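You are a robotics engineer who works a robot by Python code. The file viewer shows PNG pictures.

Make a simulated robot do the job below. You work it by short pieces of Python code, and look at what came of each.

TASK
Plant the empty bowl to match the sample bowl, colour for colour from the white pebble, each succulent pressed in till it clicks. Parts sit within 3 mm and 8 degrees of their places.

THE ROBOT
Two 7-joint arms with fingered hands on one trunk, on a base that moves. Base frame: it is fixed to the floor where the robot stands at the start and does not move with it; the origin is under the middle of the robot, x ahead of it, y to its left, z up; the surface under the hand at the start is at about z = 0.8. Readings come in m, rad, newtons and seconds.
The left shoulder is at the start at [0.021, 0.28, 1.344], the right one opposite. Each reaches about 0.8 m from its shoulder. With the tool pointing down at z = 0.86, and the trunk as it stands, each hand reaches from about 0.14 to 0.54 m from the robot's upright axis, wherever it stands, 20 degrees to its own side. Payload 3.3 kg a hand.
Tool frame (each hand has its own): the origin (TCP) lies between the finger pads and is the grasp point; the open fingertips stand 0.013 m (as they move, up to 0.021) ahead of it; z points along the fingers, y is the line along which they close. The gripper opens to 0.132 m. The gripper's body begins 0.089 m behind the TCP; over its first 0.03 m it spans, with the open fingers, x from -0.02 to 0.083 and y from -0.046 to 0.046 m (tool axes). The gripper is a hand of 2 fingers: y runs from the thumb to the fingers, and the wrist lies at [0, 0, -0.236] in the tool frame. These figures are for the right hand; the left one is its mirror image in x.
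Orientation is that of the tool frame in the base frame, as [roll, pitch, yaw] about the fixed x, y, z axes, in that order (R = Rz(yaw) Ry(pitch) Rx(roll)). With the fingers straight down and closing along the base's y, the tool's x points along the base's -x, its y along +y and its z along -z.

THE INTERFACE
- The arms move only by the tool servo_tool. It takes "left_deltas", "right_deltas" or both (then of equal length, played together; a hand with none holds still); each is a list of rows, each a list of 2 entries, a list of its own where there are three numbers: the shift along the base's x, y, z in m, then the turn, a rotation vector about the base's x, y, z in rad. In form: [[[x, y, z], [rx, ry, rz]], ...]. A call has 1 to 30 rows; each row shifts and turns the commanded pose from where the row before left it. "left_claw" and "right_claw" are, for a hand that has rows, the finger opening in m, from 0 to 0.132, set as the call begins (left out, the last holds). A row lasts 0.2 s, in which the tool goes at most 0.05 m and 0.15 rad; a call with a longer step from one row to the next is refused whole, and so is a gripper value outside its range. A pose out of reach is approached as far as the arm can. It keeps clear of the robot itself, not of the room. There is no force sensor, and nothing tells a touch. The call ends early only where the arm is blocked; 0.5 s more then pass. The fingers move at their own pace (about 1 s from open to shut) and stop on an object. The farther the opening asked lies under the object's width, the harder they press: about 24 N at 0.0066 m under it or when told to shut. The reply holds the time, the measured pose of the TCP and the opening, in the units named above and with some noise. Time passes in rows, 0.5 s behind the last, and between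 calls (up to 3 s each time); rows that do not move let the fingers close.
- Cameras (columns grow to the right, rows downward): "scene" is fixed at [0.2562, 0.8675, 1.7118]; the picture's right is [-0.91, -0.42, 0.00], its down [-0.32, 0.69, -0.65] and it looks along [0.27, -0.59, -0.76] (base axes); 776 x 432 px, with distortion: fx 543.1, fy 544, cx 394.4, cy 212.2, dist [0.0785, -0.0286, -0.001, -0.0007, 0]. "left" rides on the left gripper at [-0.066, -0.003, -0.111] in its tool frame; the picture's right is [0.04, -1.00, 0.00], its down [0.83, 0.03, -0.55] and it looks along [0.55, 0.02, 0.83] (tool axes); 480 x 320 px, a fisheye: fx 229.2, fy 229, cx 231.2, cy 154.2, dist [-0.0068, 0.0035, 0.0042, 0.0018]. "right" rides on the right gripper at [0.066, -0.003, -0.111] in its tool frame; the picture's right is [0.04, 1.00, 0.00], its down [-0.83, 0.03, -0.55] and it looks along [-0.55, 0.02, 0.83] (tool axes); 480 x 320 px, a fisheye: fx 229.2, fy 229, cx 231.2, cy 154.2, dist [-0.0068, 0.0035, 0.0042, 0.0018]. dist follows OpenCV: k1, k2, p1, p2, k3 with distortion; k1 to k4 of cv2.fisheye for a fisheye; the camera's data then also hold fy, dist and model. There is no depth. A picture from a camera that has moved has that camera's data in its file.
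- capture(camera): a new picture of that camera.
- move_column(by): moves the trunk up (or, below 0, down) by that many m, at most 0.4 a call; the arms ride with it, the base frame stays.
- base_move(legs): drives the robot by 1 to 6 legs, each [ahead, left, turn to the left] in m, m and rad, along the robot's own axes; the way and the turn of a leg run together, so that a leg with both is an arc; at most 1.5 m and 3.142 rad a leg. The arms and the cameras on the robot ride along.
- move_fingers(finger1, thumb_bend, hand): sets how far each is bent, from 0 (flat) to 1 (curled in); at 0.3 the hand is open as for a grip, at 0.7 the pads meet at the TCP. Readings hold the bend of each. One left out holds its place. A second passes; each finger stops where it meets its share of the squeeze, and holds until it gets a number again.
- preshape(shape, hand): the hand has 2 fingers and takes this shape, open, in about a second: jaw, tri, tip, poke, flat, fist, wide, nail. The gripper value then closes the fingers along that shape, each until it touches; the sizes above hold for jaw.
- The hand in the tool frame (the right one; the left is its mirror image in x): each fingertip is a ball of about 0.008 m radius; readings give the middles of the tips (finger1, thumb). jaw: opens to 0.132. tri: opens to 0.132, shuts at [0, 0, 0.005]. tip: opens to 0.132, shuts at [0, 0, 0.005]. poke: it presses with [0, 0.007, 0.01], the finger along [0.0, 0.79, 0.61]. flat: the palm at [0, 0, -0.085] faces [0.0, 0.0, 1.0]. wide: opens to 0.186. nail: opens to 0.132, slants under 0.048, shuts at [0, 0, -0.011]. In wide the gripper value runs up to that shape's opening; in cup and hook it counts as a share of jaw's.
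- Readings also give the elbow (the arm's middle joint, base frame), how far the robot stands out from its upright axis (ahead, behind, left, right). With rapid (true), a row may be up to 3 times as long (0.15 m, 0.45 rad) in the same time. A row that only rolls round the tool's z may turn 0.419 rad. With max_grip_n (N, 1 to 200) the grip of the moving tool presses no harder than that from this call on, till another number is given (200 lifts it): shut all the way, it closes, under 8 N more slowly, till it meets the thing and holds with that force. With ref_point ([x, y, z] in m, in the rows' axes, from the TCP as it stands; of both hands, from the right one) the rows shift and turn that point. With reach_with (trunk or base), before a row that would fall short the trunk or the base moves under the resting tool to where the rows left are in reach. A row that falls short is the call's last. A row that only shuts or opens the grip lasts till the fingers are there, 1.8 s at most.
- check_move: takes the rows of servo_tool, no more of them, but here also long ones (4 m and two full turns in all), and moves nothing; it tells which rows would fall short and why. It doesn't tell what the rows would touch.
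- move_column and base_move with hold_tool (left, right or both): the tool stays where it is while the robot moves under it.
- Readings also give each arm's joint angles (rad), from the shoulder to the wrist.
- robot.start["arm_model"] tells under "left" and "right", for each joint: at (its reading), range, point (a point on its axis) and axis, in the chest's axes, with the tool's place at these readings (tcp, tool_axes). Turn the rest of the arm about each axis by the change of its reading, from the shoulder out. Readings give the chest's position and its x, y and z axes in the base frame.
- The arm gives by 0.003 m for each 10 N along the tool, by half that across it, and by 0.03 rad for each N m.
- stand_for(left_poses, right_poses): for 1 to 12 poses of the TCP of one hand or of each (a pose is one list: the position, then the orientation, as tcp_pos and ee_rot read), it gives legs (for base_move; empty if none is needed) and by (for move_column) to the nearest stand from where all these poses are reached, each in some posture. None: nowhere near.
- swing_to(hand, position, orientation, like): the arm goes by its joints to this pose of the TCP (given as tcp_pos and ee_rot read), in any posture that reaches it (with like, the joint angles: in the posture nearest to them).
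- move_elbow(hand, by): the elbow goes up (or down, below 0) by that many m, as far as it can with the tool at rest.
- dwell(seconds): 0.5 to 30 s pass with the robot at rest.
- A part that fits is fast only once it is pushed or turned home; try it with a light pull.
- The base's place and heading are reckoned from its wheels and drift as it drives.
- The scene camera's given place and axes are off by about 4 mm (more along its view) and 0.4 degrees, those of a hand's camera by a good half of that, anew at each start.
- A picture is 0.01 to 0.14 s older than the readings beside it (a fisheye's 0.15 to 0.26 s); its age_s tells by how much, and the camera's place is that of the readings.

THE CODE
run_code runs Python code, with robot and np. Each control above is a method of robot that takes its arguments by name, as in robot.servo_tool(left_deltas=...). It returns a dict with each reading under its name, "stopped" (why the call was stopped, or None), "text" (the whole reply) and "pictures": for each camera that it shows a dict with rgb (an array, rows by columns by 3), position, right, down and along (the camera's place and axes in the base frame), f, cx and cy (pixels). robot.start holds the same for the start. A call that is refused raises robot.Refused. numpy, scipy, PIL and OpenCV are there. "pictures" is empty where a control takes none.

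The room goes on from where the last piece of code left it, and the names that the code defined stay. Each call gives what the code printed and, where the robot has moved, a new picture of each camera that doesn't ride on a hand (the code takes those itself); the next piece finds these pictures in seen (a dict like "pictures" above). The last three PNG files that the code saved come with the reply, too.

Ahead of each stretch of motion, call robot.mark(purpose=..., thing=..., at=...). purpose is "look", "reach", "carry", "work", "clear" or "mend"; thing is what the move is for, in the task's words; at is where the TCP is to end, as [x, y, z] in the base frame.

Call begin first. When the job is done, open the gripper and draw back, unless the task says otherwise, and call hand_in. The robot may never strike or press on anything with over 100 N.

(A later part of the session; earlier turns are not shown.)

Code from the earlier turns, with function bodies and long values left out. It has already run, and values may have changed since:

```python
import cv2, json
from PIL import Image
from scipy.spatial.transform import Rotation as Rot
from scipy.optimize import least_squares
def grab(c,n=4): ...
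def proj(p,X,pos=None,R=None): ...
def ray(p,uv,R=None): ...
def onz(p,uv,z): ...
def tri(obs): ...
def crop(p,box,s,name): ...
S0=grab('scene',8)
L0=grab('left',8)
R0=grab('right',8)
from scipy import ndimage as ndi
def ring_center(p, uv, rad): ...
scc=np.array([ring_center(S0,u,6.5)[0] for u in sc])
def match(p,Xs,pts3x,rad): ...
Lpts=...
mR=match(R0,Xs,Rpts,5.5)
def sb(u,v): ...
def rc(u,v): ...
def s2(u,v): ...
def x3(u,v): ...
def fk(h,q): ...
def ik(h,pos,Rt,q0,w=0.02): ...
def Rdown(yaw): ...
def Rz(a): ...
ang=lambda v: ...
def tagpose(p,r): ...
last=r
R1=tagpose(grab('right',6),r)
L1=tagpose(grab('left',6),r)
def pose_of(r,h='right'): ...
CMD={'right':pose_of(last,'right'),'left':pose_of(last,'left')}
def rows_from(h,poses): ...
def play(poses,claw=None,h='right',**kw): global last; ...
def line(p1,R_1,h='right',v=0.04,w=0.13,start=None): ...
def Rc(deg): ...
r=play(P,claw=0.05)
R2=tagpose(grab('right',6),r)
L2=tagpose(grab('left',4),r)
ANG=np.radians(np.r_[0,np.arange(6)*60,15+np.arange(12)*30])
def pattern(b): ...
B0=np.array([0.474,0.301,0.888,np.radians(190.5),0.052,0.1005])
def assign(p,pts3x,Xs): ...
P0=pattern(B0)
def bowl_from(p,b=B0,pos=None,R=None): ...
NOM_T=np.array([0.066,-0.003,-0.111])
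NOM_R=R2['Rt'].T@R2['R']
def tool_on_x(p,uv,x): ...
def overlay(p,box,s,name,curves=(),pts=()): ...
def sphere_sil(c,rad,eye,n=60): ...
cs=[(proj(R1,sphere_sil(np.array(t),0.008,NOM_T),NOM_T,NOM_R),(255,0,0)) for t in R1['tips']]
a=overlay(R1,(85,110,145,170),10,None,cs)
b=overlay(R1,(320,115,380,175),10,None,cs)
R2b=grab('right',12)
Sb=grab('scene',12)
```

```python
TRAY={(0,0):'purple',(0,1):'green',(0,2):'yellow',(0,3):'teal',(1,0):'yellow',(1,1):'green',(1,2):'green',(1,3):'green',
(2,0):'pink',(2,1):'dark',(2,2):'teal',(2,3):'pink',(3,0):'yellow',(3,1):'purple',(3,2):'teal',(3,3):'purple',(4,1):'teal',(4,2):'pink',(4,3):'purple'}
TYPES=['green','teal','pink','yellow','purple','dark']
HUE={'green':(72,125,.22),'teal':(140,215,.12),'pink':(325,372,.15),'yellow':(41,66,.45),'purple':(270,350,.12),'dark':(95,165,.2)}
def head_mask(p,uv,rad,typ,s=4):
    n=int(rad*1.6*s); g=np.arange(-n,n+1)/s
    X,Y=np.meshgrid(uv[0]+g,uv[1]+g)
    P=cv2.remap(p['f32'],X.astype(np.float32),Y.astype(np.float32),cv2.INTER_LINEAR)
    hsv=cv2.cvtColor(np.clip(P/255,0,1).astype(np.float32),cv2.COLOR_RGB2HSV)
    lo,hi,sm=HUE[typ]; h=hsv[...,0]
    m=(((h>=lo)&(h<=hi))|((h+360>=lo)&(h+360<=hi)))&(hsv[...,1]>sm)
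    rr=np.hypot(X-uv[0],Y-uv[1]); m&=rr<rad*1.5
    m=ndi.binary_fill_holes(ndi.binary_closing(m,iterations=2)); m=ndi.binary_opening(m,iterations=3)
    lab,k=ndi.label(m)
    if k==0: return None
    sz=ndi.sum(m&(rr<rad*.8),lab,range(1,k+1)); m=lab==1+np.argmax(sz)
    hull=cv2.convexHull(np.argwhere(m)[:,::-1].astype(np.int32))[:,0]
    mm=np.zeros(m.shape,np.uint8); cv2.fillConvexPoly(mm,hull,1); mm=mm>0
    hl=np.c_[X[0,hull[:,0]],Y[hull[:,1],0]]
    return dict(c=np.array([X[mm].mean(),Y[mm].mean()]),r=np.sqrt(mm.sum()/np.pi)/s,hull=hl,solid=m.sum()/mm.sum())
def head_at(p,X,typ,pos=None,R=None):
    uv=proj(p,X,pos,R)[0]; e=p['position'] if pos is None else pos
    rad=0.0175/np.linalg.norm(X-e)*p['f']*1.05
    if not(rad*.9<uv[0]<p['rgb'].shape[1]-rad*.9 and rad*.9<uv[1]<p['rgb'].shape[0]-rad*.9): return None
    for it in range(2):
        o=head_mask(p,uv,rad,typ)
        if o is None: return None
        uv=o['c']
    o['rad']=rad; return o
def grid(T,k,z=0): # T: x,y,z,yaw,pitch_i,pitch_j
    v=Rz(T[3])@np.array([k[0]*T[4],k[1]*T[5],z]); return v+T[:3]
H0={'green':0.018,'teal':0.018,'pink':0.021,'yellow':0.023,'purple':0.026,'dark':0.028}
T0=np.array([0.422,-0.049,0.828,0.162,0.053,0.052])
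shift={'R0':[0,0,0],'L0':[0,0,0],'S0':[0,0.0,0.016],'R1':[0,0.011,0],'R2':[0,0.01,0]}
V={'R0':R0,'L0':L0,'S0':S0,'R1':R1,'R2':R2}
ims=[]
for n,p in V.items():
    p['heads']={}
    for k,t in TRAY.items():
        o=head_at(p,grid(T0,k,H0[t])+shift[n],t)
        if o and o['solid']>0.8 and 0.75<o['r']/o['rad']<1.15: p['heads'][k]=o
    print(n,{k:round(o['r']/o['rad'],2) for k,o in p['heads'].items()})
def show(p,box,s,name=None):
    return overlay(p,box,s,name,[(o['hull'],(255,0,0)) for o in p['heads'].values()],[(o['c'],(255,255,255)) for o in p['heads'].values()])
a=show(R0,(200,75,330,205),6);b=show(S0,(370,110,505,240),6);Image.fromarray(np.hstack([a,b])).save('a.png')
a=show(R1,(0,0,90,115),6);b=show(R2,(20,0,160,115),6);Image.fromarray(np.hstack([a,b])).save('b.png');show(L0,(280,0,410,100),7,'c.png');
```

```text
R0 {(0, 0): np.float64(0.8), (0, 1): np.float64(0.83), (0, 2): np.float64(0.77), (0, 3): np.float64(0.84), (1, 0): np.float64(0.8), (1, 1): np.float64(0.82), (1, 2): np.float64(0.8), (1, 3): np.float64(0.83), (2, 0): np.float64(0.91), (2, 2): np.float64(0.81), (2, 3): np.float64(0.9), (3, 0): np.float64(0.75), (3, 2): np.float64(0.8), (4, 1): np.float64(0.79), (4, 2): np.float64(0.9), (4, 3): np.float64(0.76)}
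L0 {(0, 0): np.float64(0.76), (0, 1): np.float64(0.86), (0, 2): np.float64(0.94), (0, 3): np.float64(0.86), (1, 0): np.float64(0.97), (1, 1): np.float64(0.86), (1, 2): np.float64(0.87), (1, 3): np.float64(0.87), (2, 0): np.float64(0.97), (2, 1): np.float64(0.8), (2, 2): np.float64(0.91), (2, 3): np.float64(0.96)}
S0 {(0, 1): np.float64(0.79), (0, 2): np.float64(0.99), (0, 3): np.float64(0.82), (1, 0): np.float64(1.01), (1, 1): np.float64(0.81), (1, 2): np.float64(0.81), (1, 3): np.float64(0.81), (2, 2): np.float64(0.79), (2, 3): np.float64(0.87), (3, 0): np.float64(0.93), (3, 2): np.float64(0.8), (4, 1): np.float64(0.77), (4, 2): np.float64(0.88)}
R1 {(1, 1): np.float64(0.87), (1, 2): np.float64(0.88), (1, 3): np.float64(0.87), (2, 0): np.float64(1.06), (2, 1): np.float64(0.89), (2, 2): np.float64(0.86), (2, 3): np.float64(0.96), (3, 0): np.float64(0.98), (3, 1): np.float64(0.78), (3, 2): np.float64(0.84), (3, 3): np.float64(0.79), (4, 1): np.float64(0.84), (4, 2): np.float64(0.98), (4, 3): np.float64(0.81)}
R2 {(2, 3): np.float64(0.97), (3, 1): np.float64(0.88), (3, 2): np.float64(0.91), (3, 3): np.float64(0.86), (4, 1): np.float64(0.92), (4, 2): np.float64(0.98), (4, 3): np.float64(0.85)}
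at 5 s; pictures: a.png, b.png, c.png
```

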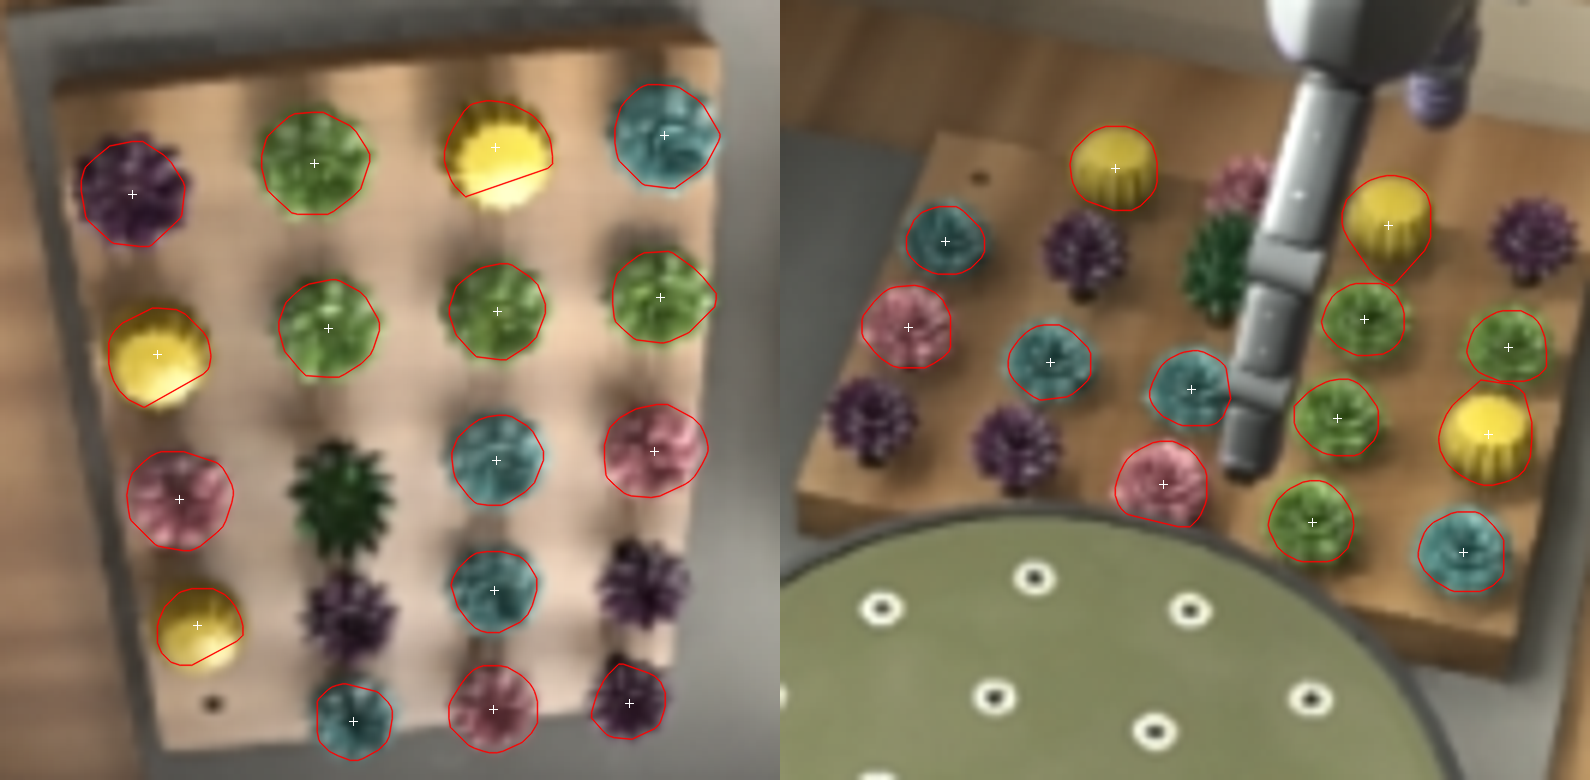

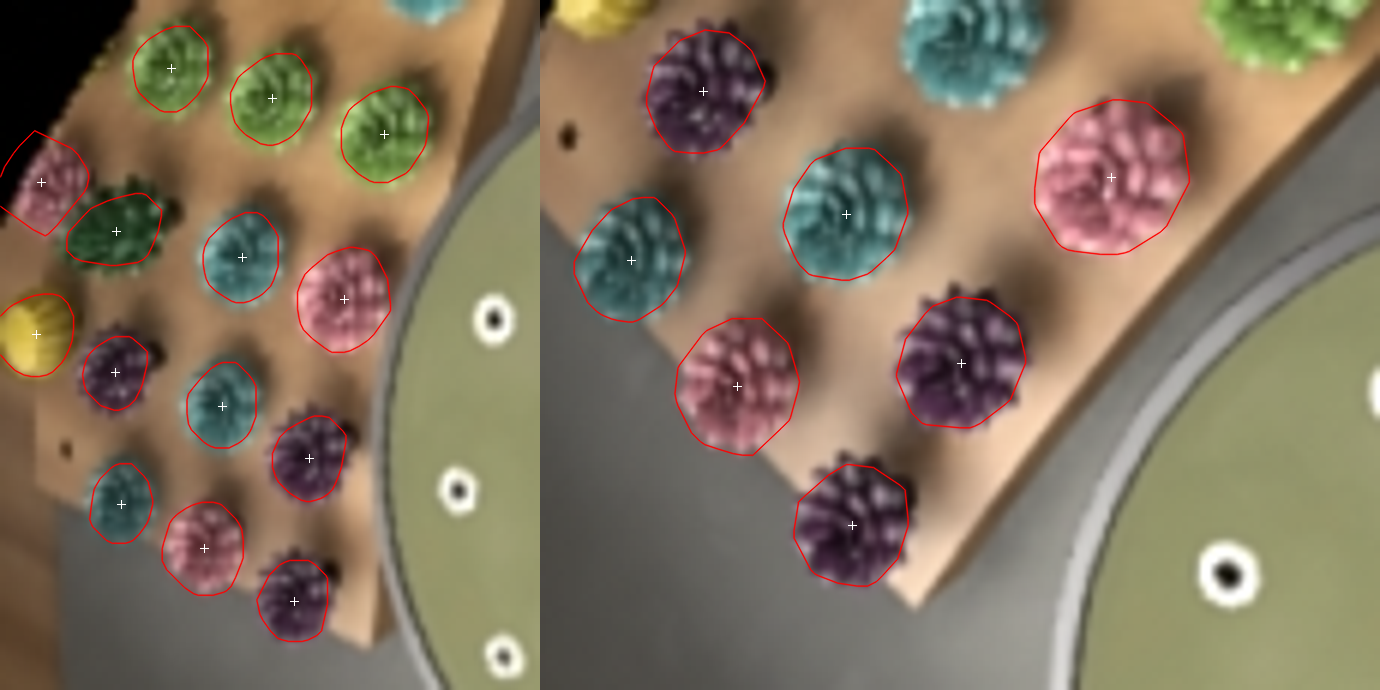

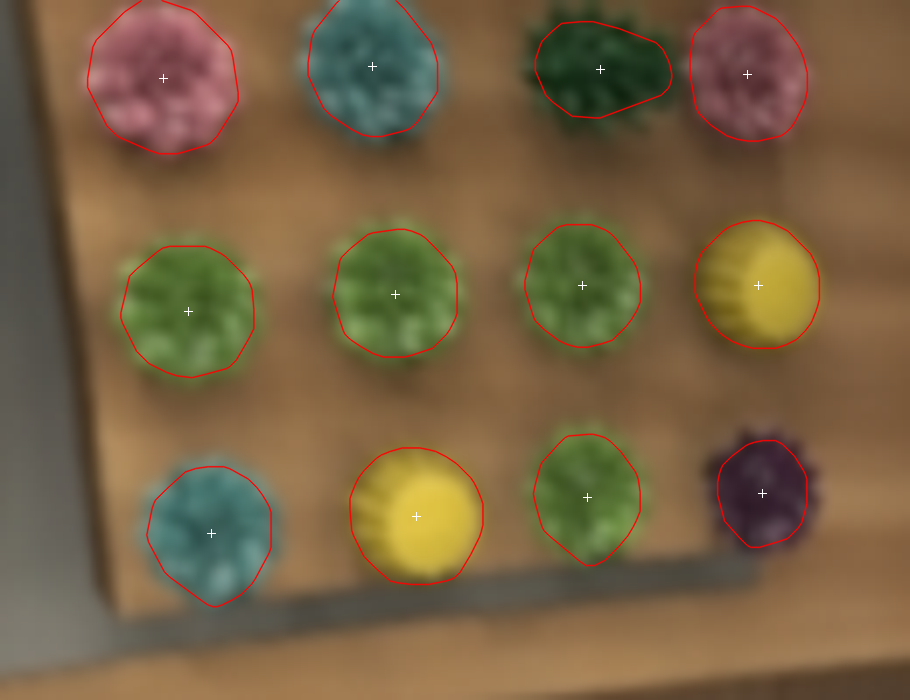

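```python
HUE={'green':(60,125,.2),'teal':(90,215,.06),'pink':(325,372,.15),'yellow':(43,59,.28),'purple':(270,360,.10),'dark':(70,165,.15)}
for n,p in V.items():
    p['heads']={}
    for k,t in TRAY.items():
        o=head_at(p,grid(T0,k,H0[t])+shift[n],t)
        if o and o['solid']>0.85 and 0.75<o['r']/o['rad']<1.1: p['heads'][k]=o
for k in [(2,2),(2,3),(2,0),(2,1),(0,2),(1,0)]: S0['heads'].pop(k,None)
for k in [(2,0),(2,1),(3,0)]: R1['heads'].pop(k,None)
for k in [(2,1),(2,2),(2,3)]: L0['heads'].pop(k,None)
def dark_dot(p,uv,rad=3):
    f=p['f32'].mean(2); u,v=uv
    for it in range(3):
        g=np.arange(-rad*4,rad*4+1)/4; X,Y=np.meshgrid(u+g,v+g)
        P=cv2.remap(f,X.astype(np.float32),Y.astype(np.float32),cv2.INTER_CUBIC); rr=np.hypot(X-u,Y-v)
        bg=np.median(P[(rr>rad*.8)&(rr<=rad)]); w=np.clip(bg-P-0.3*(bg-P[rr<rad].min()),0,None)*(rr<rad)
        u,v=(X*w).sum()/w.sum(),(Y*w).sum()/w.sum()
    return np.array([u,v])
S0['holes']={(4,0):dark_dot(S0,sb(410,118))};R0['holes']={(4,0):dark_dot(R0,rc(323,977))}
R1['holes']={(4,0):dark_dot(R1,np.array([66/6-.5,450/6-.5]),2.5)};R2['holes']={(4,0):dark_dot(R2,np.array([222/9-.5,205/9-.5]))}
for p in (S0,R0,L0): p['frame']='A'
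for p in (R1,R2,L1,L2): p['frame']='B'
VIEWS=[R0,L0,R1,R2,L1,L2]
def cam_of(p,mount,drift):
    R=p['R']@Rot.from_rotvec(mount[3:]).as_matrix(); pos=p['position']+p['R']@mount[:3]
    if p['frame']=='A':
        D=Rz(drift[2]); c=np.array([0.47,0.2,0]); pos=D@(pos-c)+c+[drift[0],drift[1],0]; R=D@R
    return pos,R
PINCH=np.array([0,0,0.005])
def view_res(p,pos,R,B,T,H):
    out=[]
    if p.get('rings'):
        ids=list(p['rings']); out.append(((proj(p,pattern(B)[ids],pos,R)-np.array([p['rings'][i] for i in ids]))/0.12).ravel())
    if p.get('heads'):
        ks=list(p['heads']); X=np.array([grid(T,k,H[TYPES.index(TRAY[k])]) for k in ks])
        sg=np.array([max(0.35,p['heads'][k]['rad']*0.03) for k in ks])[:,None]
        out.append(((proj(p,X,pos,R)-np.array([p['heads'][k]['c'] for k in ks]))/sg).ravel())
    if p.get('holes'):
        ks=list(p['holes']); out.append(((proj(p,np.array([grid(T,k) for k in ks]),pos,R)-np.array([p['holes'][k] for k in ks]))/0.2).ravel())
    return np.concatenate(out)
def unpack(x): return dict(B=x[0:6],T=x[6:12],H=x[12:18],mR=x[18:24],mL=x[24:30],mS=x[30:36],dr=x[36:39],v=x[39:].reshape(-1,6))
def ba_res(x):
    u=unpack(x); out=[u['mR']/np.r_[[.0013]*3,[.003]*3],u['mL']/np.r_[[.0013]*3,[.003]*3],u['mS']/np.r_[.003,.003,.008,[.006]*3],u['dr']/[.02,.02,.02],(u['H']-[H0[t] for t in TYPES])/0.02]
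    pos,R=cam_of(S0,u['mS'],u['dr']); out.append(view_res(S0,pos,R,u['B'],u['T'],u['H']))
    for p,v in zip(VIEWS,u['v']):
        pos,R=cam_of(p,u['mR'] if p['cam']=='right' else u['mL'],u['dr'])
        pos=pos+v[:3];R=Rot.from_rotvec(v[3:]).as_matrix()@R
        out.append(v/np.r_[.001,.001,.0005,.0012,.0012,.002]); out.append(view_res(p,pos,R,u['B'],u['T'],u['H']))
    # pinch point seen 0.7px left, 0px up of nominal
    m=u['mR']; pp=proj(R2,PINCH,NOM_T+NOM_R@m[:3],NOM_R@Rot.from_rotvec(m[3:]).as_matrix())[0]-proj(R2,PINCH,NOM_T,NOM_R)[0]
    out.append((pp-[-0.7,0.2])/[0.5,0.7])
    return np.concatenate(out)
NOM_R=Rot.from_matrix([R0['Rt'].T@R0['R'],R1['Rt'].T@R1['R'],R2['Rt'].T@R2['R']]).mean().as_matrix()
def run_ba(x0=None):
    global BA,XB
    if x0 is None: x0=np.r_[0.473,0.311,0.885,3.305,0.053,0.1024,T0+[0,0.011,0,0,0,0],[H0[t] for t in TYPES],np.zeros(18),0,0.011,0]
    x0=np.r_[x0,np.zeros(39+6*len(VIEWS)-len(x0))]
    s=least_squares(ba_res,x0,x_scale=1e-3,loss='soft_l1',f_scale=2); XB=s.x; BA=unpack(s.x)
    sd=unpack(np.sqrt(np.diag(np.linalg.inv(s.jac.T@s.jac))))
    for k in ['B','T','H','mR','mL','mS','dr']: print(k,BA[k],'+-',np.round(sd[k]*1000,1))
    print('rms',np.sqrt(np.mean(s.fun**2))); print(np.round(BA['v']*1000,1))
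run_ba()
```

```text
B [0.4735 0.3114 0.8863 3.3087 0.0529 0.1017] +- [0.9 0.8 1.2 2.  0.2 0.3]
T [ 0.4232 -0.0396  0.8332  0.1673  0.054   0.0519] +- [1.2 1.5 1.4 2.3 0.2 0.2]
H [0.0142 0.0144 0.0175 0.0199 0.0224 0.0282] +- [0.5 0.5 0.5 0.8 0.4 1.2]
mR [-0.0002 -0.0004 -0.0003 -0.0022  0.0042  0.0004] +- [0.3 0.4 1.  1.1 1.5 1.7]
mL [ 0.0002 -0.0007 -0.0009  0.0002 -0.0013 -0.0008] +- [1.  1.  0.9 1.3 1.4 1.7]
mS [ 0.0001  0.0017  0.0028 -0.0073  0.0019 -0.0012] +- [2.  1.6 3.1 1.2 1.6 1.8]
dr [-0.0007  0.0087  0.005 ] +- [1.2 1.5 1.8]
rms 0.5134483743203226
[[-0.6 -0.1 -0.8 -0.9 -0.3  1. ]
 [ 0.7  0.   0.3 -0.5 -0.5 -0.4]
 [ 0.2 -0.2  0.7  0.7  0.7 -1.1]
 [-0.3  0.3  0.1  0.3  0.3  0.8]
 [ 0.7 -0.9  0.  -0.2 -0.1 -1.3]
 [-0.6  0.7 -0.3  0.6  0.9  1.8]]
at 5 s; pictures: none, as the robot has not moved
```

```python
k=(0,2); G=grid(BA['T'],k,0.02); print(G)
robot.mark(purpose='reach',thing='yellow succulent',at=[float(G[0]),float(G[1]),0.857])
r=play(line([G[0]-0.0008,G[1]+0.0015,0.905],Rc(144.6)))
def snap(n=6):
    p=tagpose(grab('right',n),last); p['frame']='B'; p['cmd']=(CMD['right'][0].copy(),CMD['right'][1].copy()); return p
R3=snap(); crop(R3,(0,0,480,320),3,'a.png')
```

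```text
[0.406  0.0628 0.8532]
t=7.0 n=6 tcp=[0.4038 0.0616 0.9051] err_mm=[-1.4 -2.7  0.1] rot_mrad=[ 4.  3. -0.] w=0.0493 stopped=None
at 7 s; pictures: scene, a.png
```

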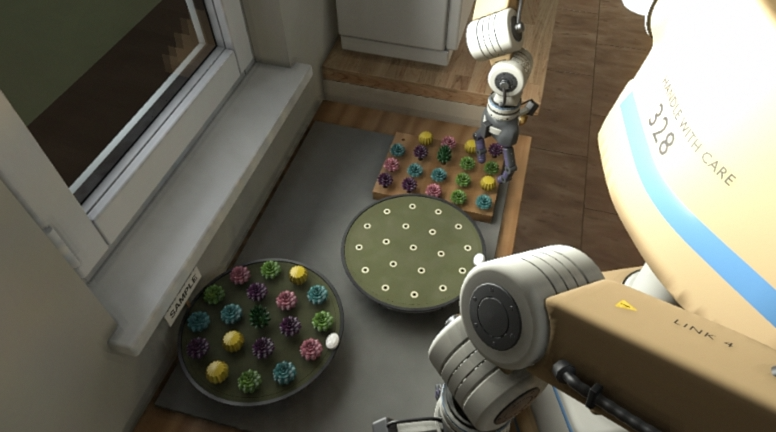

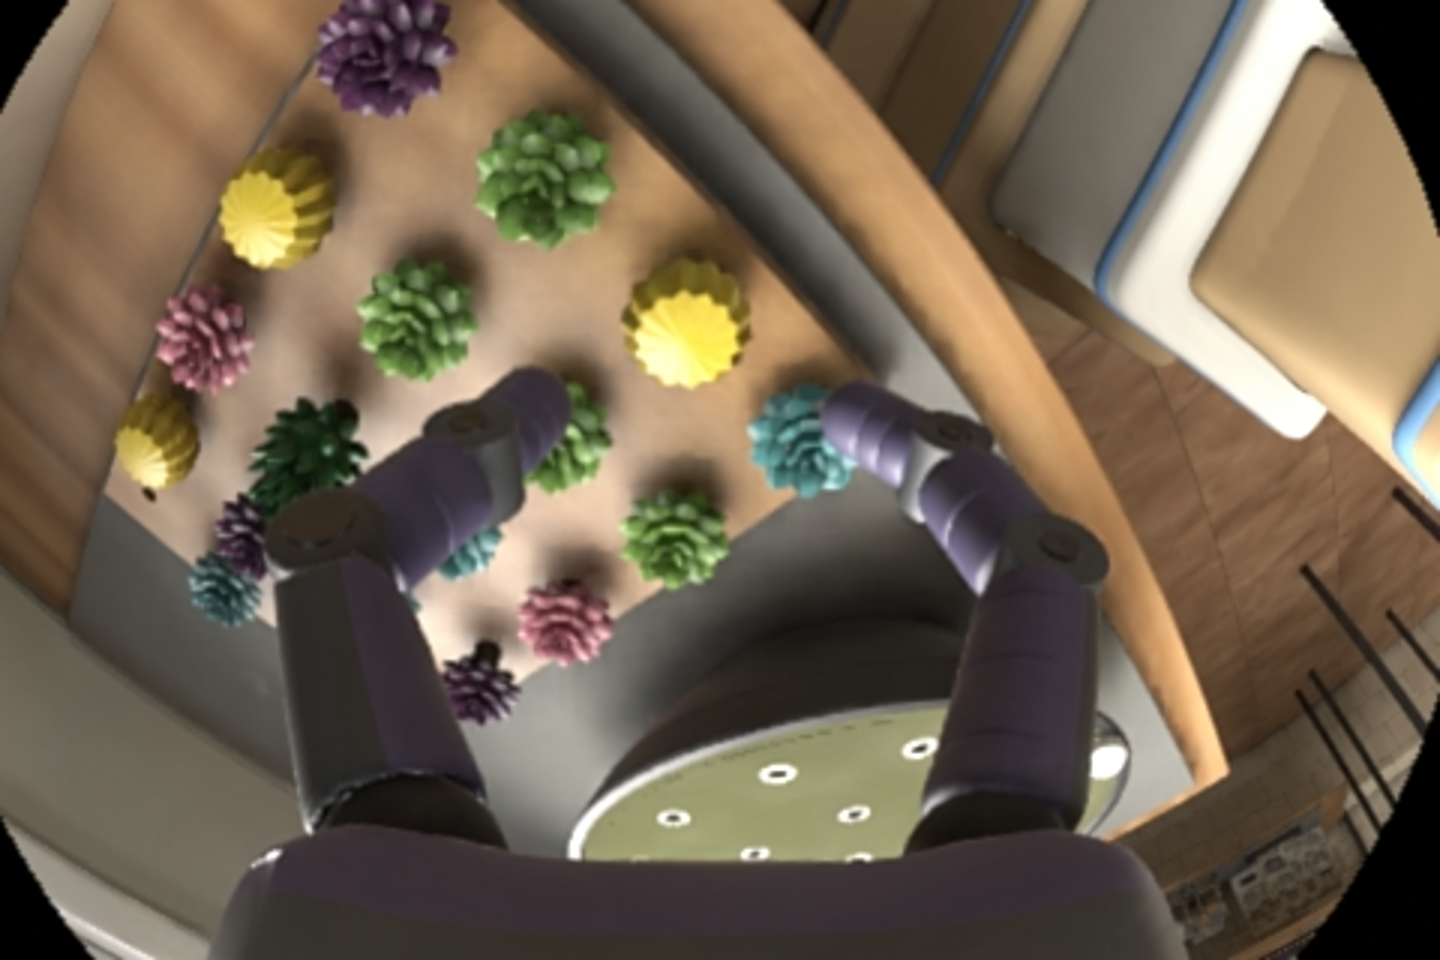

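```python
def est_cam(p): return cam_of(p,BA['mR'],BA['dr'])
def find_heads(p,keys,pos=None,R=None):
    if pos is None: pos,R=est_cam(p)
    p['heads']={}
    for k in keys:
        t=TRAY[k]; o=head_at(p,grid(BA['T'],k,BA['H'][TYPES.index(t)]),t,pos,R)
        if o and o['solid']>0.8: p['heads'][k]=o
find_heads(R3,[(0,1),(0,2),(1,0),(1,1),(2,0),(1,3),(2,3),(3,0),(4,1)])
R3['rings']={}
pos,R=est_cam(R3); pr=proj(R3,pattern(BA['B']),pos,R)
for q in [(777,773),(673,818),(853,814)]:
    i=int(np.argmin(np.linalg.norm(pr-x3(*q),axis=1))); R3['rings'][i]=ring_center(R3,x3(*q),9)[0]; print(i,R3['rings'][i]-pr[i])
R3['holes']={(4,0):dark_dot(R3,x3(150,494),2.5)}
S3=grab('scene',10); 
for k,t in TRAY.items():
    o=head_at(S3,grid(T0,k,H0[t])+shift['S0'],t)
    if o and k in [(2,0),(2,2),(2,1)]: S0['heads'][k]=o
VIEWS.append(R3); run_ba(XB)
def ba_cam(p):
    v=BA['v'][[id(q) for q in VIEWS].index(id(p))]; pos,R=cam_of(p,BA['mR'] if p['cam']=='right' else BA['mL'],BA['dr'])
    return pos+v[:3],Rot.from_rotvec(v[3:]).as_matrix()@R
def tool_from_cam(pos,R):
    m=BA['mR']; Rm=NOM_R@Rot.from_rotvec(m[3:]).as_matrix(); Tm=NOM_T+NOM_R@m[:3]
    Rt=R@Rm.T; return pos-Rt@Tm,Rt
pos,R=ba_cam(R3); t,Rt=tool_from_cam(pos,R)
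print('tool',t,'cmd',R3['cmd'][0],Rot.from_matrix(Rt@R3['cmd'][1].T).as_rotvec(),'target',grid(BA['T'],(0,2)))
pts=[(proj(R3,np.array([grid(BA['T'],k,BA['H'][TYPES.index(TRAY[k])]) for k in TRAY]),pos,R),(0,0,255)),(proj(R3,np.array([grid(BA['T'],k) for k in TRAY]),pos,R),(0,255,255))]+[(o['c'],(255,255,255)) for o in R3['heads'].values()]
overlay(R3,(30,0,300,250),5,'a.png',[(o['hull'],(255,0,0)) for o in R3['heads'].values()],pts)
def circ(c,rad,n=48): a=np.linspace(0,2*np.pi,n,endpoint=False); return c+np.c_[rad*np.cos(a),rad*np.sin(a),0*a]
overlay(R3,(195,75,265,140),16,'b.png',[],[(proj(R3,np.array([grid(BA['T'],(0,2),z) for z in np.arange(0,0.041,0.005)]),pos,R),(255,0,0))]);
```

```text
9 [ 0.7247 -0.396 ]
10 [ 0.6314 -0.4143]
2 [ 0.7352 -0.343 ]
B [0.4732 0.3112 0.8862 3.3079 0.0529 0.1017] +- [0.7 0.7 1.  1.8 0.1 0.2]
T [ 0.4226 -0.0401  0.8326  0.1665  0.0541  0.052 ] +- [1.  1.  1.1 2.  0.1 0.1]
H [0.0145 0.0149 0.0177 0.0206 0.0226 0.0285] +- [0.4 0.4 0.4 0.6 0.4 0.8]
mR [-0.0001 -0.0004 -0.0003 -0.0019  0.0039  0.0011] +- [0.3 0.4 1.  1.  1.3 1.6]
mL [ 0.0001 -0.0007 -0.0009  0.0003 -0.0016 -0.0003] +- [0.9 1.  0.9 1.3 1.3 1.6]
mS [-0.0001  0.0014  0.0025 -0.0076  0.0019 -0.0007] +- [1.9 1.5 2.4 1.1 1.5 1.8]
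dr [-0.0012  0.0083  0.0047] +- [1.1 1.2 1.7]
rms 0.5423024080139227
[[-0.7 -0.2 -0.7 -0.8 -0.3  1.1]
 [ 0.8  0.1  0.3 -0.6 -0.5 -0.3]
 [-0.  -0.3  0.7  0.8  0.7 -1.2]
 [-0.6  0.1  0.1  0.5  0.4  0.7]
 [ 0.7 -0.9  0.  -0.2 -0.  -1.5]
 [-0.7  0.7 -0.3  0.6  0.9  1.6]
 [ 0.6  0.4 -0.1 -0.2 -0.1 -0.3]]
tool [0.404  0.0627 0.9048] cmd [0.4052 0.0643 0.905 ] [ 0.0022  0.004  -0.0004] target [0.4054 0.0624 0.8326]
at 7 s; pictures: a.png, b.png
```

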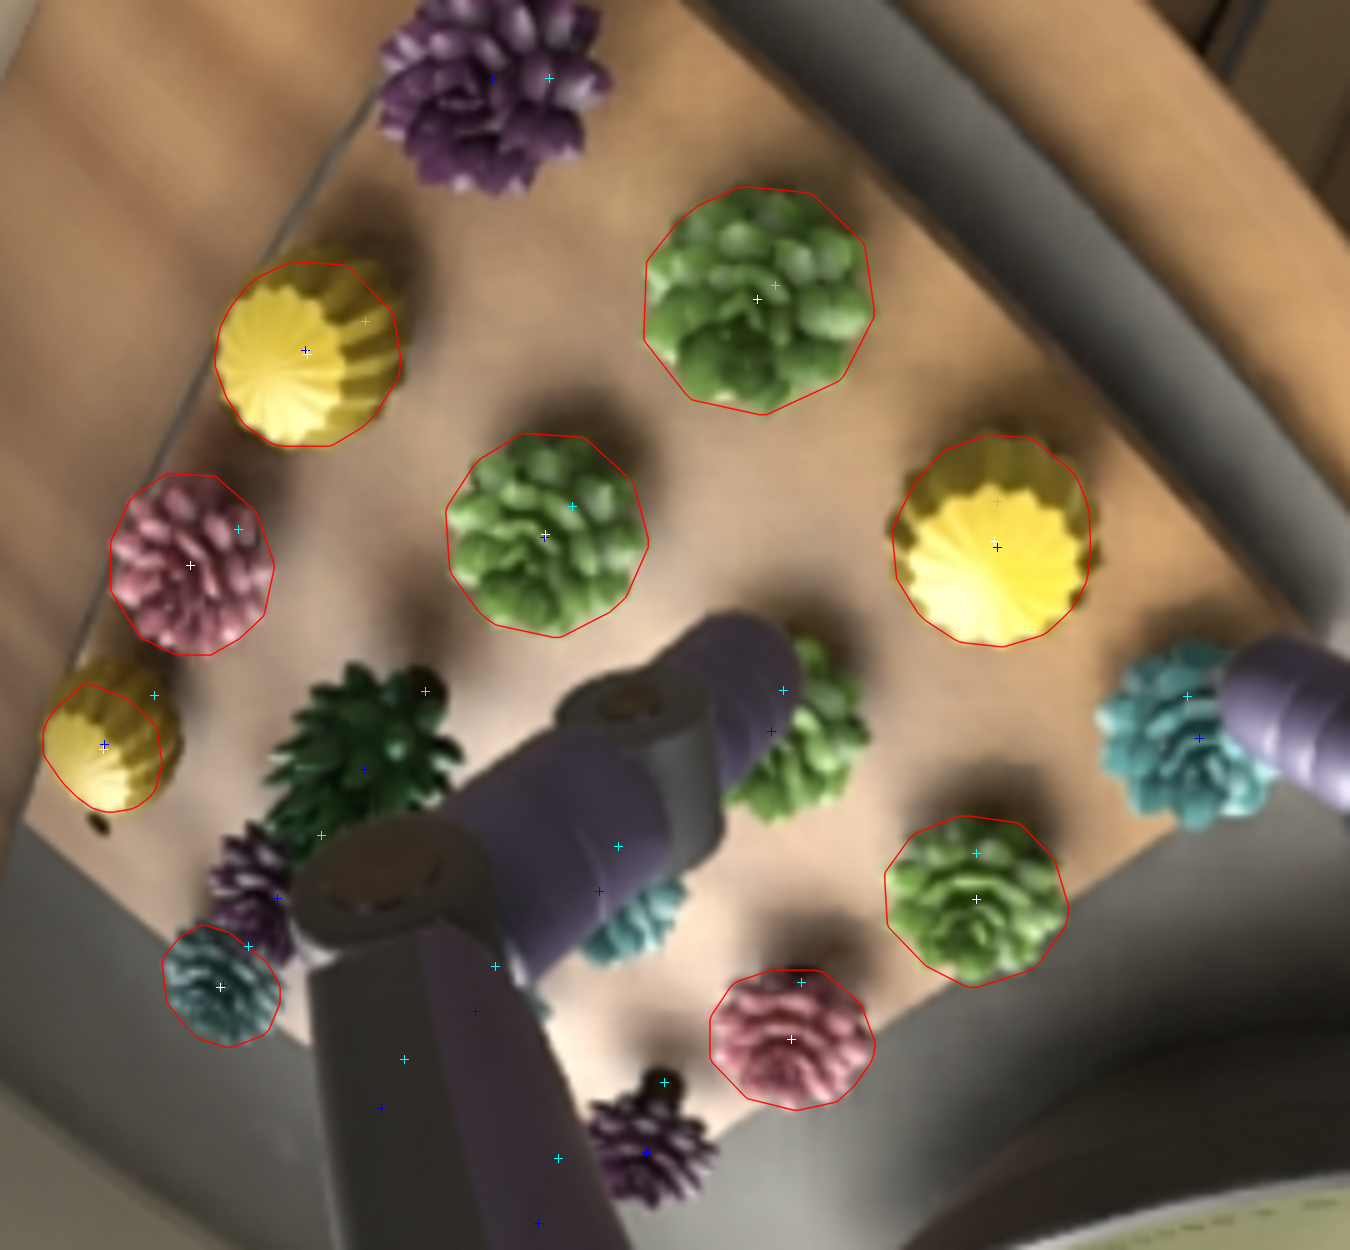

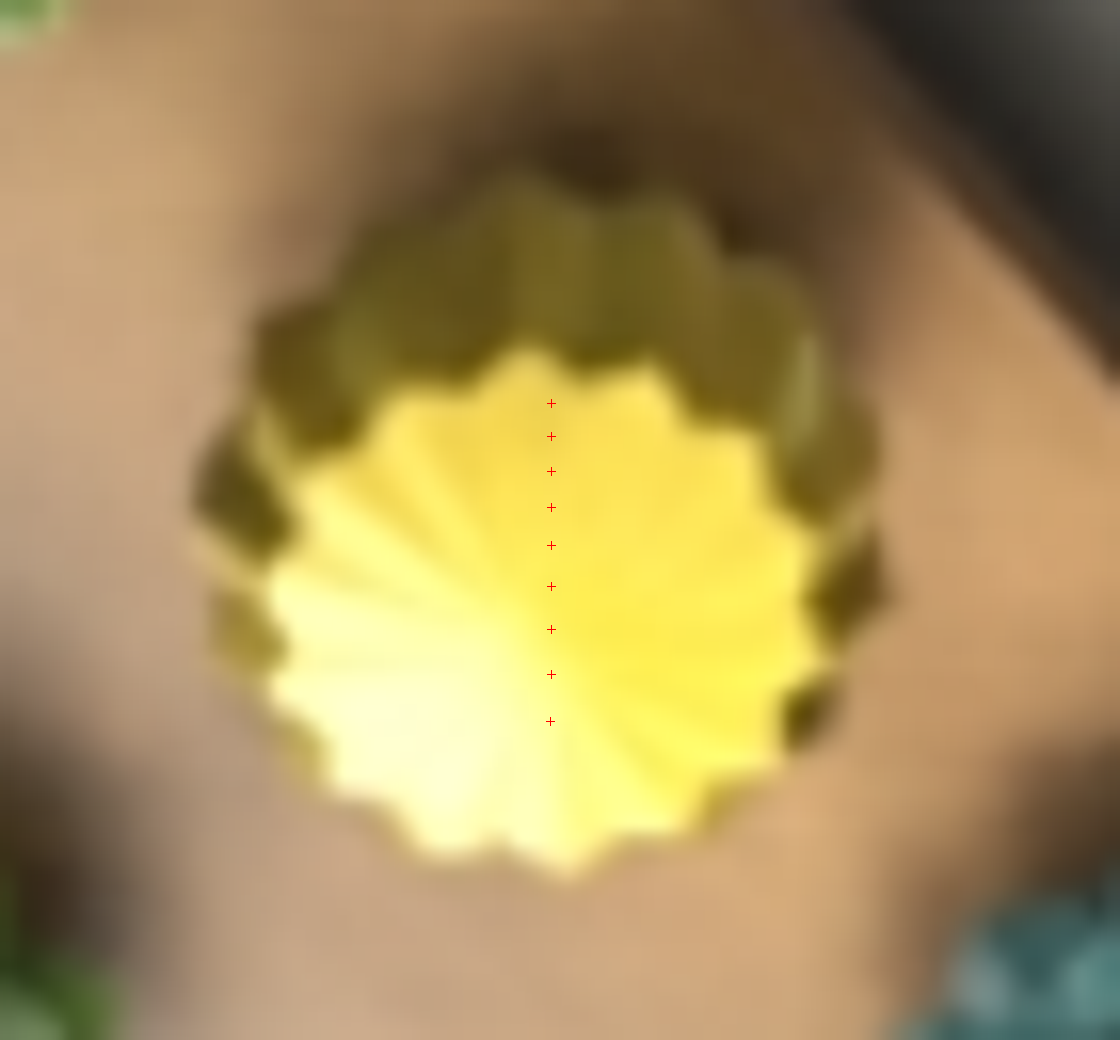

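```python
RB=Rot.from_rotvec([-0.002,-0.004,0]).as_matrix()
def Rg(az): return RB@Rc(az)
off=R3['cmd'][0]-t
tgt=np.array([0.4057,0.0622,0.8326+0.0245])
r=play(line(tgt+off,Rg(144.6),v=0.02))
R4=snap(); pos,R=est_cam(R4)
overlay(R4,(130,70,330,210),6,'a.png',[],[(proj(R4,np.array([grid(BA['T'],(0,2),z) for z in np.arange(0,0.041,0.005)]),pos,R),(255,0,0)),(proj(R4,PINCH,NOM_T,NOM_R)+[-0.7,0.2],(0,0,255))]);
```

```text
t=8.0 n=3 tcp=[0.4067 0.0622 0.8587] err_mm=[-0.2 -1.6  1.4] rot_mrad=[ 4.  7. -0.] w=0.0493 stopped=None
at 8 s; pictures: scene, a.png
```

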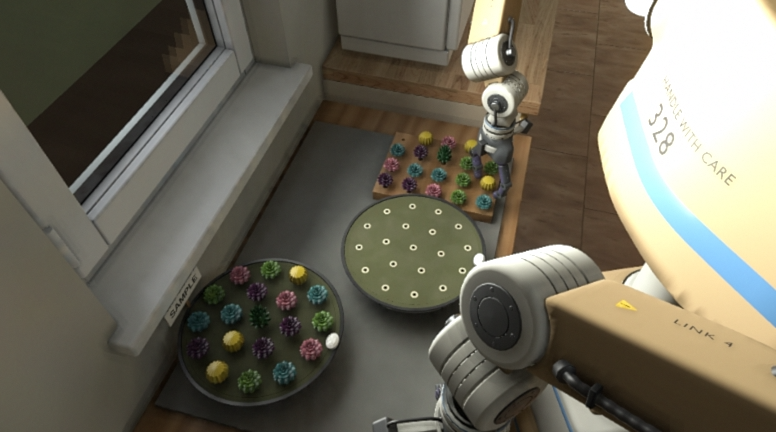

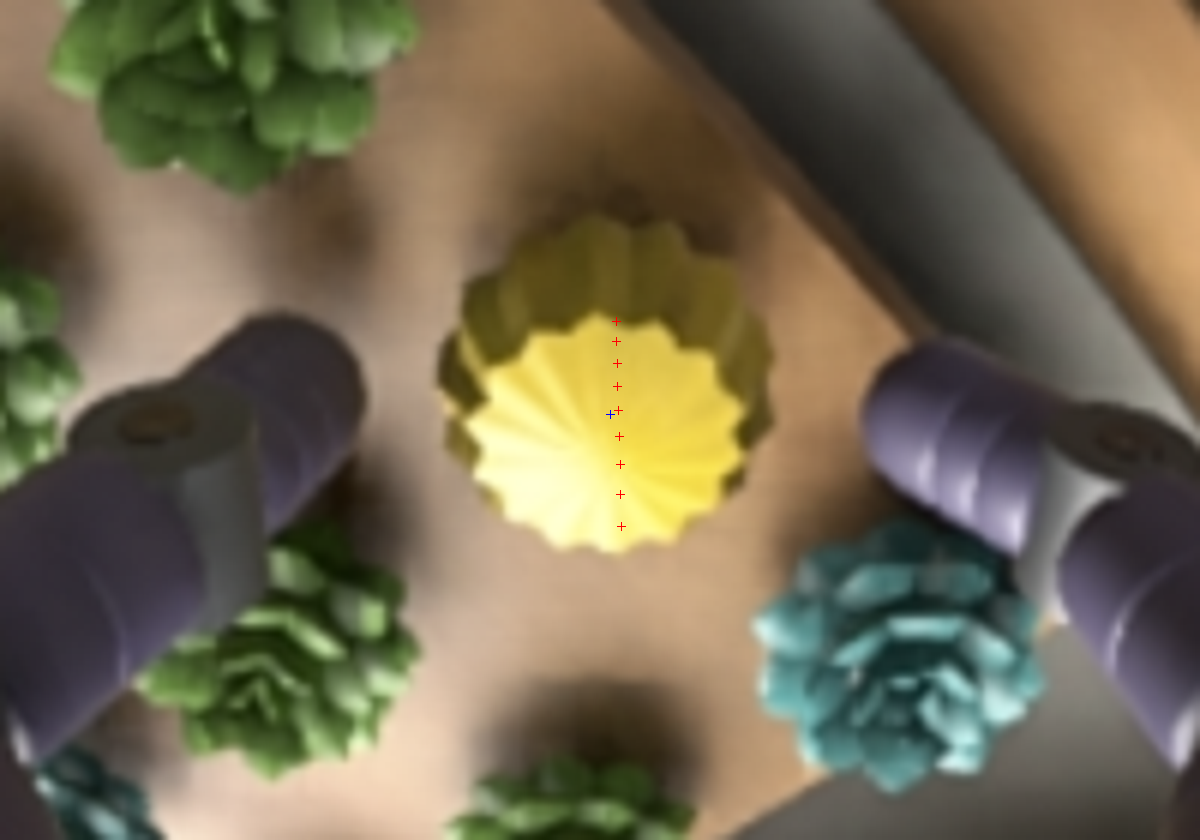

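```python
for i in range(3):
    q=robot.capture(camera='right'); p=q['pictures']['right']; print(q['text'],q['taken'],p['age_s'],p['position'])
R4b=snap()
print(R4['position'],R4b['position'],R4['age_s'])
g=lambda p:p['f32'].mean(2)[20:170,150:310].astype(np.float32)
print(cv2.phaseCorrelate(g(R4),g(R4b)))
find_heads(R4b,[(0,2),(1,3),(0,1),(1,1),(1,0),(2,0)])
R4b['rings']={}
print({k:(o['c'],o['r'],o['solid']) for k,o in R4b['heads'].items()})
pos,R=est_cam(R4b)
pts=[(proj(R4b,np.array([grid(BA['T'],k,BA['H'][TYPES.index(TRAY[k])]) for k in TRAY]),pos,R),(0,0,255)),(proj(R4b,np.array([grid(BA['T'],k) for k in TRAY]),pos,R),(0,255,255))]+[(o['c'],(255,255,255)) for o in R4b['heads'].values()]
overlay(R4b,(0,0,340,280),4,'a.png',[(o['hull'],(255,0,0)) for o in R4b['heads'].values()],pts);
```

```text
taken  0.191 [0.3708 0.0062 0.9693]
taken  0.191 [0.3708 0.0062 0.9693]
taken  0.191 [0.3708 0.0062 0.9693]
[0.3708 0.0062 0.9693] [0.3708 0.0062 0.9693] 0.191
((9.165977320435559e-05, 0.004183244206799941), 0.9994794626633327)
{(0, 2): (array([230.5794, 133.693 ]), np.float64(26.8827604208445), np.float64(0.8861972141166107)), (1, 3): (array([225.6003, 214.2096]), np.float64(20.417310907498248), np.float64(0.9299895008113009)), (0, 1): (array([168.0065,  70.9721]), np.float64(30.553613840354664), np.float64(0.9279473190691331)), (1, 1): (array([117.951 , 130.6003]), np.float64(24.9968459326128), np.float64(0.9183329088130413)), (1, 0): (array([58.6023, 86.3474]), np.float64(22.793014784966893), np.float64(0.9296162977713104)), (2, 0): (array([ 39.0911, 135.1907]), np.float64(19.599498705838776), np.float64(0.9273395825780724))}
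at 8 s; pictures: a.png
```

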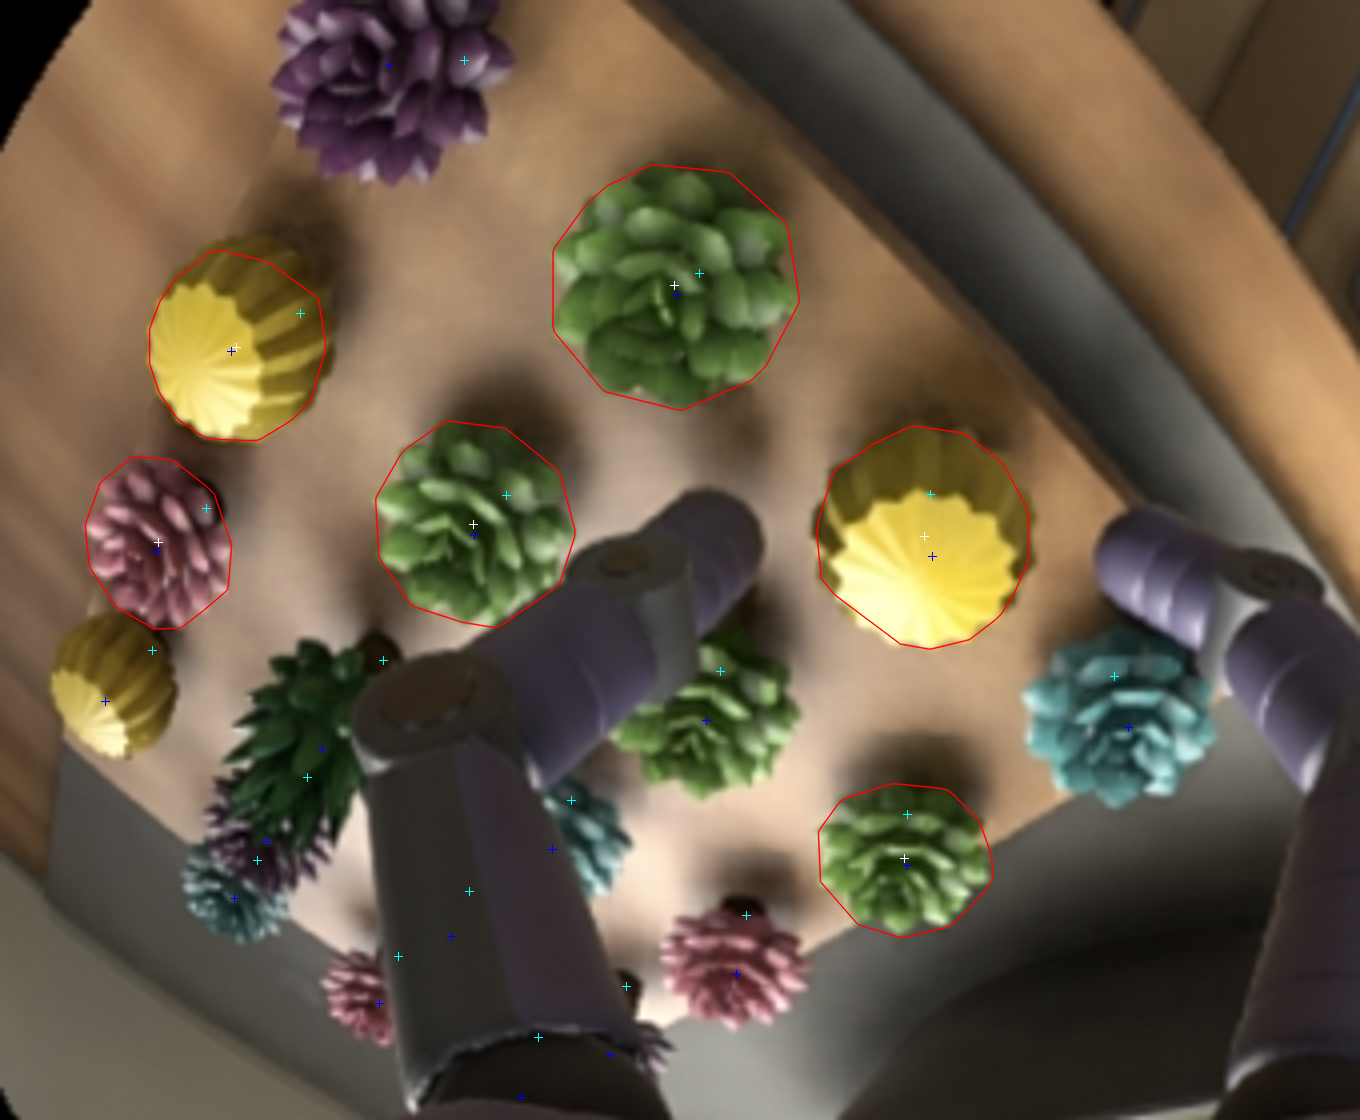

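```python
last=robot.dwell(seconds=0.5); print(last['time'],last['right_tcp_pos'],last['right_ee_rot'])
R5=snap()
find_heads(R5,[(0,2),(1,3),(0,1),(1,1),(1,0),(2,0),(2,3)]); find_heads(R4b,[(0,2),(1,3),(0,1),(1,1),(1,0),(2,0),(2,3)])
print({k:np.round(R5['heads'][k]['c']-R4b['heads'][k]['c'],2) for k in R5['heads'] if k in R4b['heads']})
def localize(p,prior=(.0015,.0015,.001,.002,.002,.003)):
    pos0,R_0=est_cam(p)
    f=lambda v:np.r_[v/prior,view_res(p,pos0+v[:3],Rot.from_rotvec(v[3:]).as_matrix()@R_0,BA['B'],BA['T'],BA['H'])]
    s=least_squares(f,np.zeros(6),x_scale=1e-3,loss='soft_l1',f_scale=1.5); v=s.x
    p['pos']=pos0+v[:3]; p['Rw']=Rot.from_rotvec(v[3:]).as_matrix()@R_0
    p['tool'],p['toolR']=tool_from_cam(p['pos'],p['Rw']); p['res']=s.fun[6:]
    return p['tool'],p['toolR']
for p in (R4b,R5):
    t,Rt=localize(p); print(t,np.round((t-p['cmd'][0])*1000,1),Rot.from_matrix(Rt@p['cmd'][1].T).as_rotvec(),np.round(p['res'],1))
overlay(R5,(130,70,330,210),6,'a.png',[],[(proj(R5,np.array([grid(BA['T'],(0,2),z) for z in np.arange(0,0.041,0.005)]),R5['pos'],R5['Rw']),(255,0,0)),(proj(R4,PINCH,NOM_T,NOM_R)+[-0.7,0.2],(0,0,255))]);
```

```text
8.5 [0.4067, 0.0623, 0.859] [3.137, 0.002, -2.189]
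{(0, 2): array([-0.83,  0.95]), (1, 3): array([-0.67,  0.78]), (0, 1): array([-1.67,  0.05]), (1, 1): array([-1.77,  0.62]), (1, 0): array([-2.4 ,  1.04]), (2, 0): array([-1.79,  0.73]), (2, 3): array([-0.87,  0.87])}
[0.406  0.063  0.8599] [-0.9 -0.8  2.6] [0.0033 0.0078 0.0004] [ 0.9  2.2 -0.2 -0.9  0.   0.4 -0.1  0.4 -1.  -1.2 -0.2  0.3  0.4 -0.2]
[0.4056 0.0636 0.8587] [-1.3 -0.2  1.4] [ 0.0049  0.0079 -0.0002] [ 0.6  1.9 -0.4 -0.9 -0.1  0.6 -0.   0.5 -0.6 -1.8  0.1  0.2  0.5 -0.4]
at 9 s; pictures: scene, a.png
```

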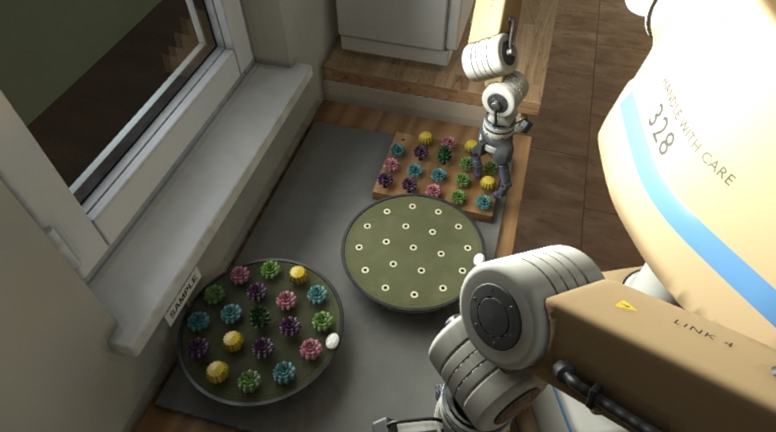

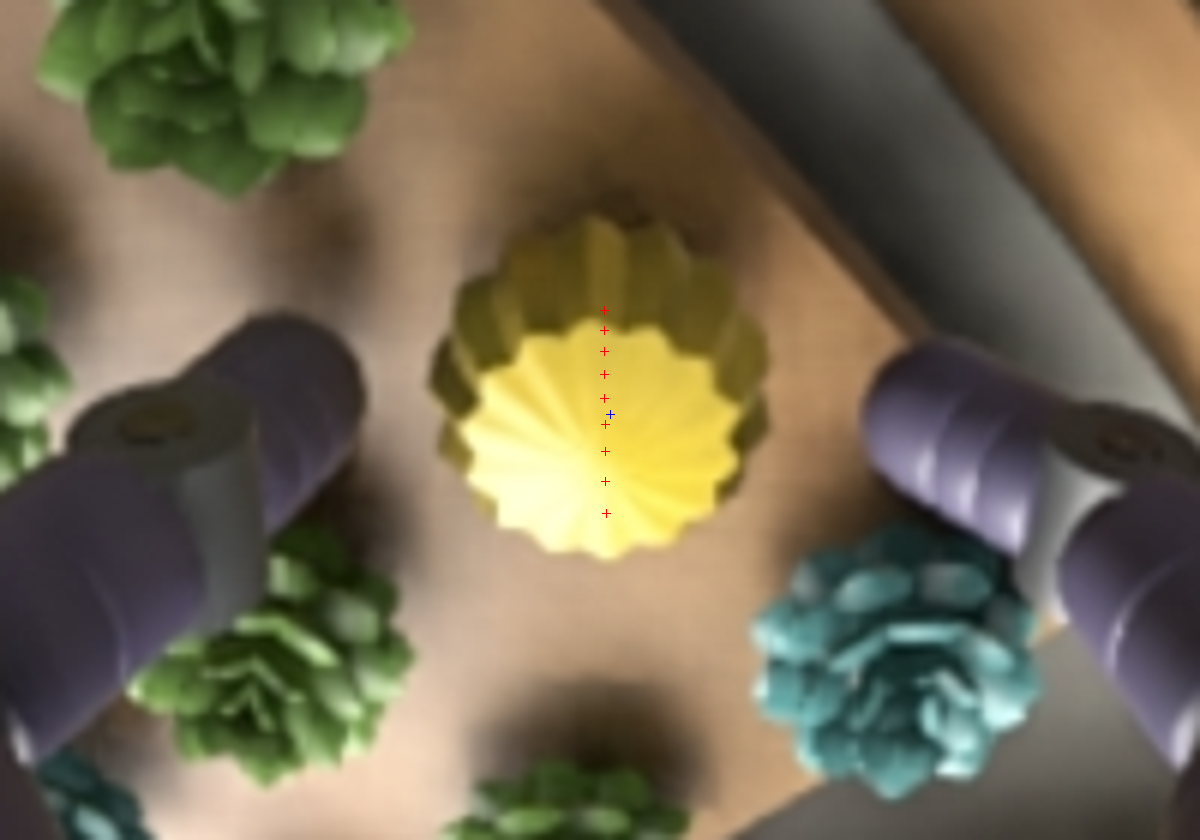

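```python
p0,Rr=CMD['right']
r=play([(p0+[0.0001,-0.0014,-0.002],Rr)])
r=play([CMD['right']]*2,claw=0.0,max_grip_n=20)
print(r['right_fingertips'],r['right_bend'])
R6=snap(); find_heads(R6,[(1,3),(0,1),(1,1),(1,0),(2,0),(2,3)]); t,Rt=localize(R6); print(t,np.round((t-R6['cmd'][0])*1000,1),Rot.from_matrix(Rt@R6['cmd'][1].T).as_rotvec())
overlay(R6,(130,70,330,210),6,'a.png',[],[(proj(R6,np.array([grid(BA['T'],(0,2),z) for z in np.arange(0,0.041,0.005)]),R6['pos'],R6['Rw']),(255,0,0)),(proj(R4,PINCH,NOM_T,NOM_R)+[-0.7,0.2],(0,0,255))]);
```

```text
t=9.1 n=1 tcp=[0.4067 0.0615 0.8554] err_mm=[-0.3 -0.9  0.1] rot_mrad=[ 6.  7. -0.] w=0.0493 stopped=None
t=10.7 n=2 tcp=[0.4067 0.0616 0.8555] err_mm=[-0.3 -0.8  0.2] rot_mrad=[ 6.  7. -0.] w=0.0288 stopped=None
[[-0.0002, 0.0218, 0.0049], [0.0005, -0.023, 0.0043]] [0.62, 0.61]
[0.406  0.062  0.8562] [-1.  -0.5  0.9] [0.0044 0.0071 0.0006]
at 11 s; pictures: scene, a.png
```

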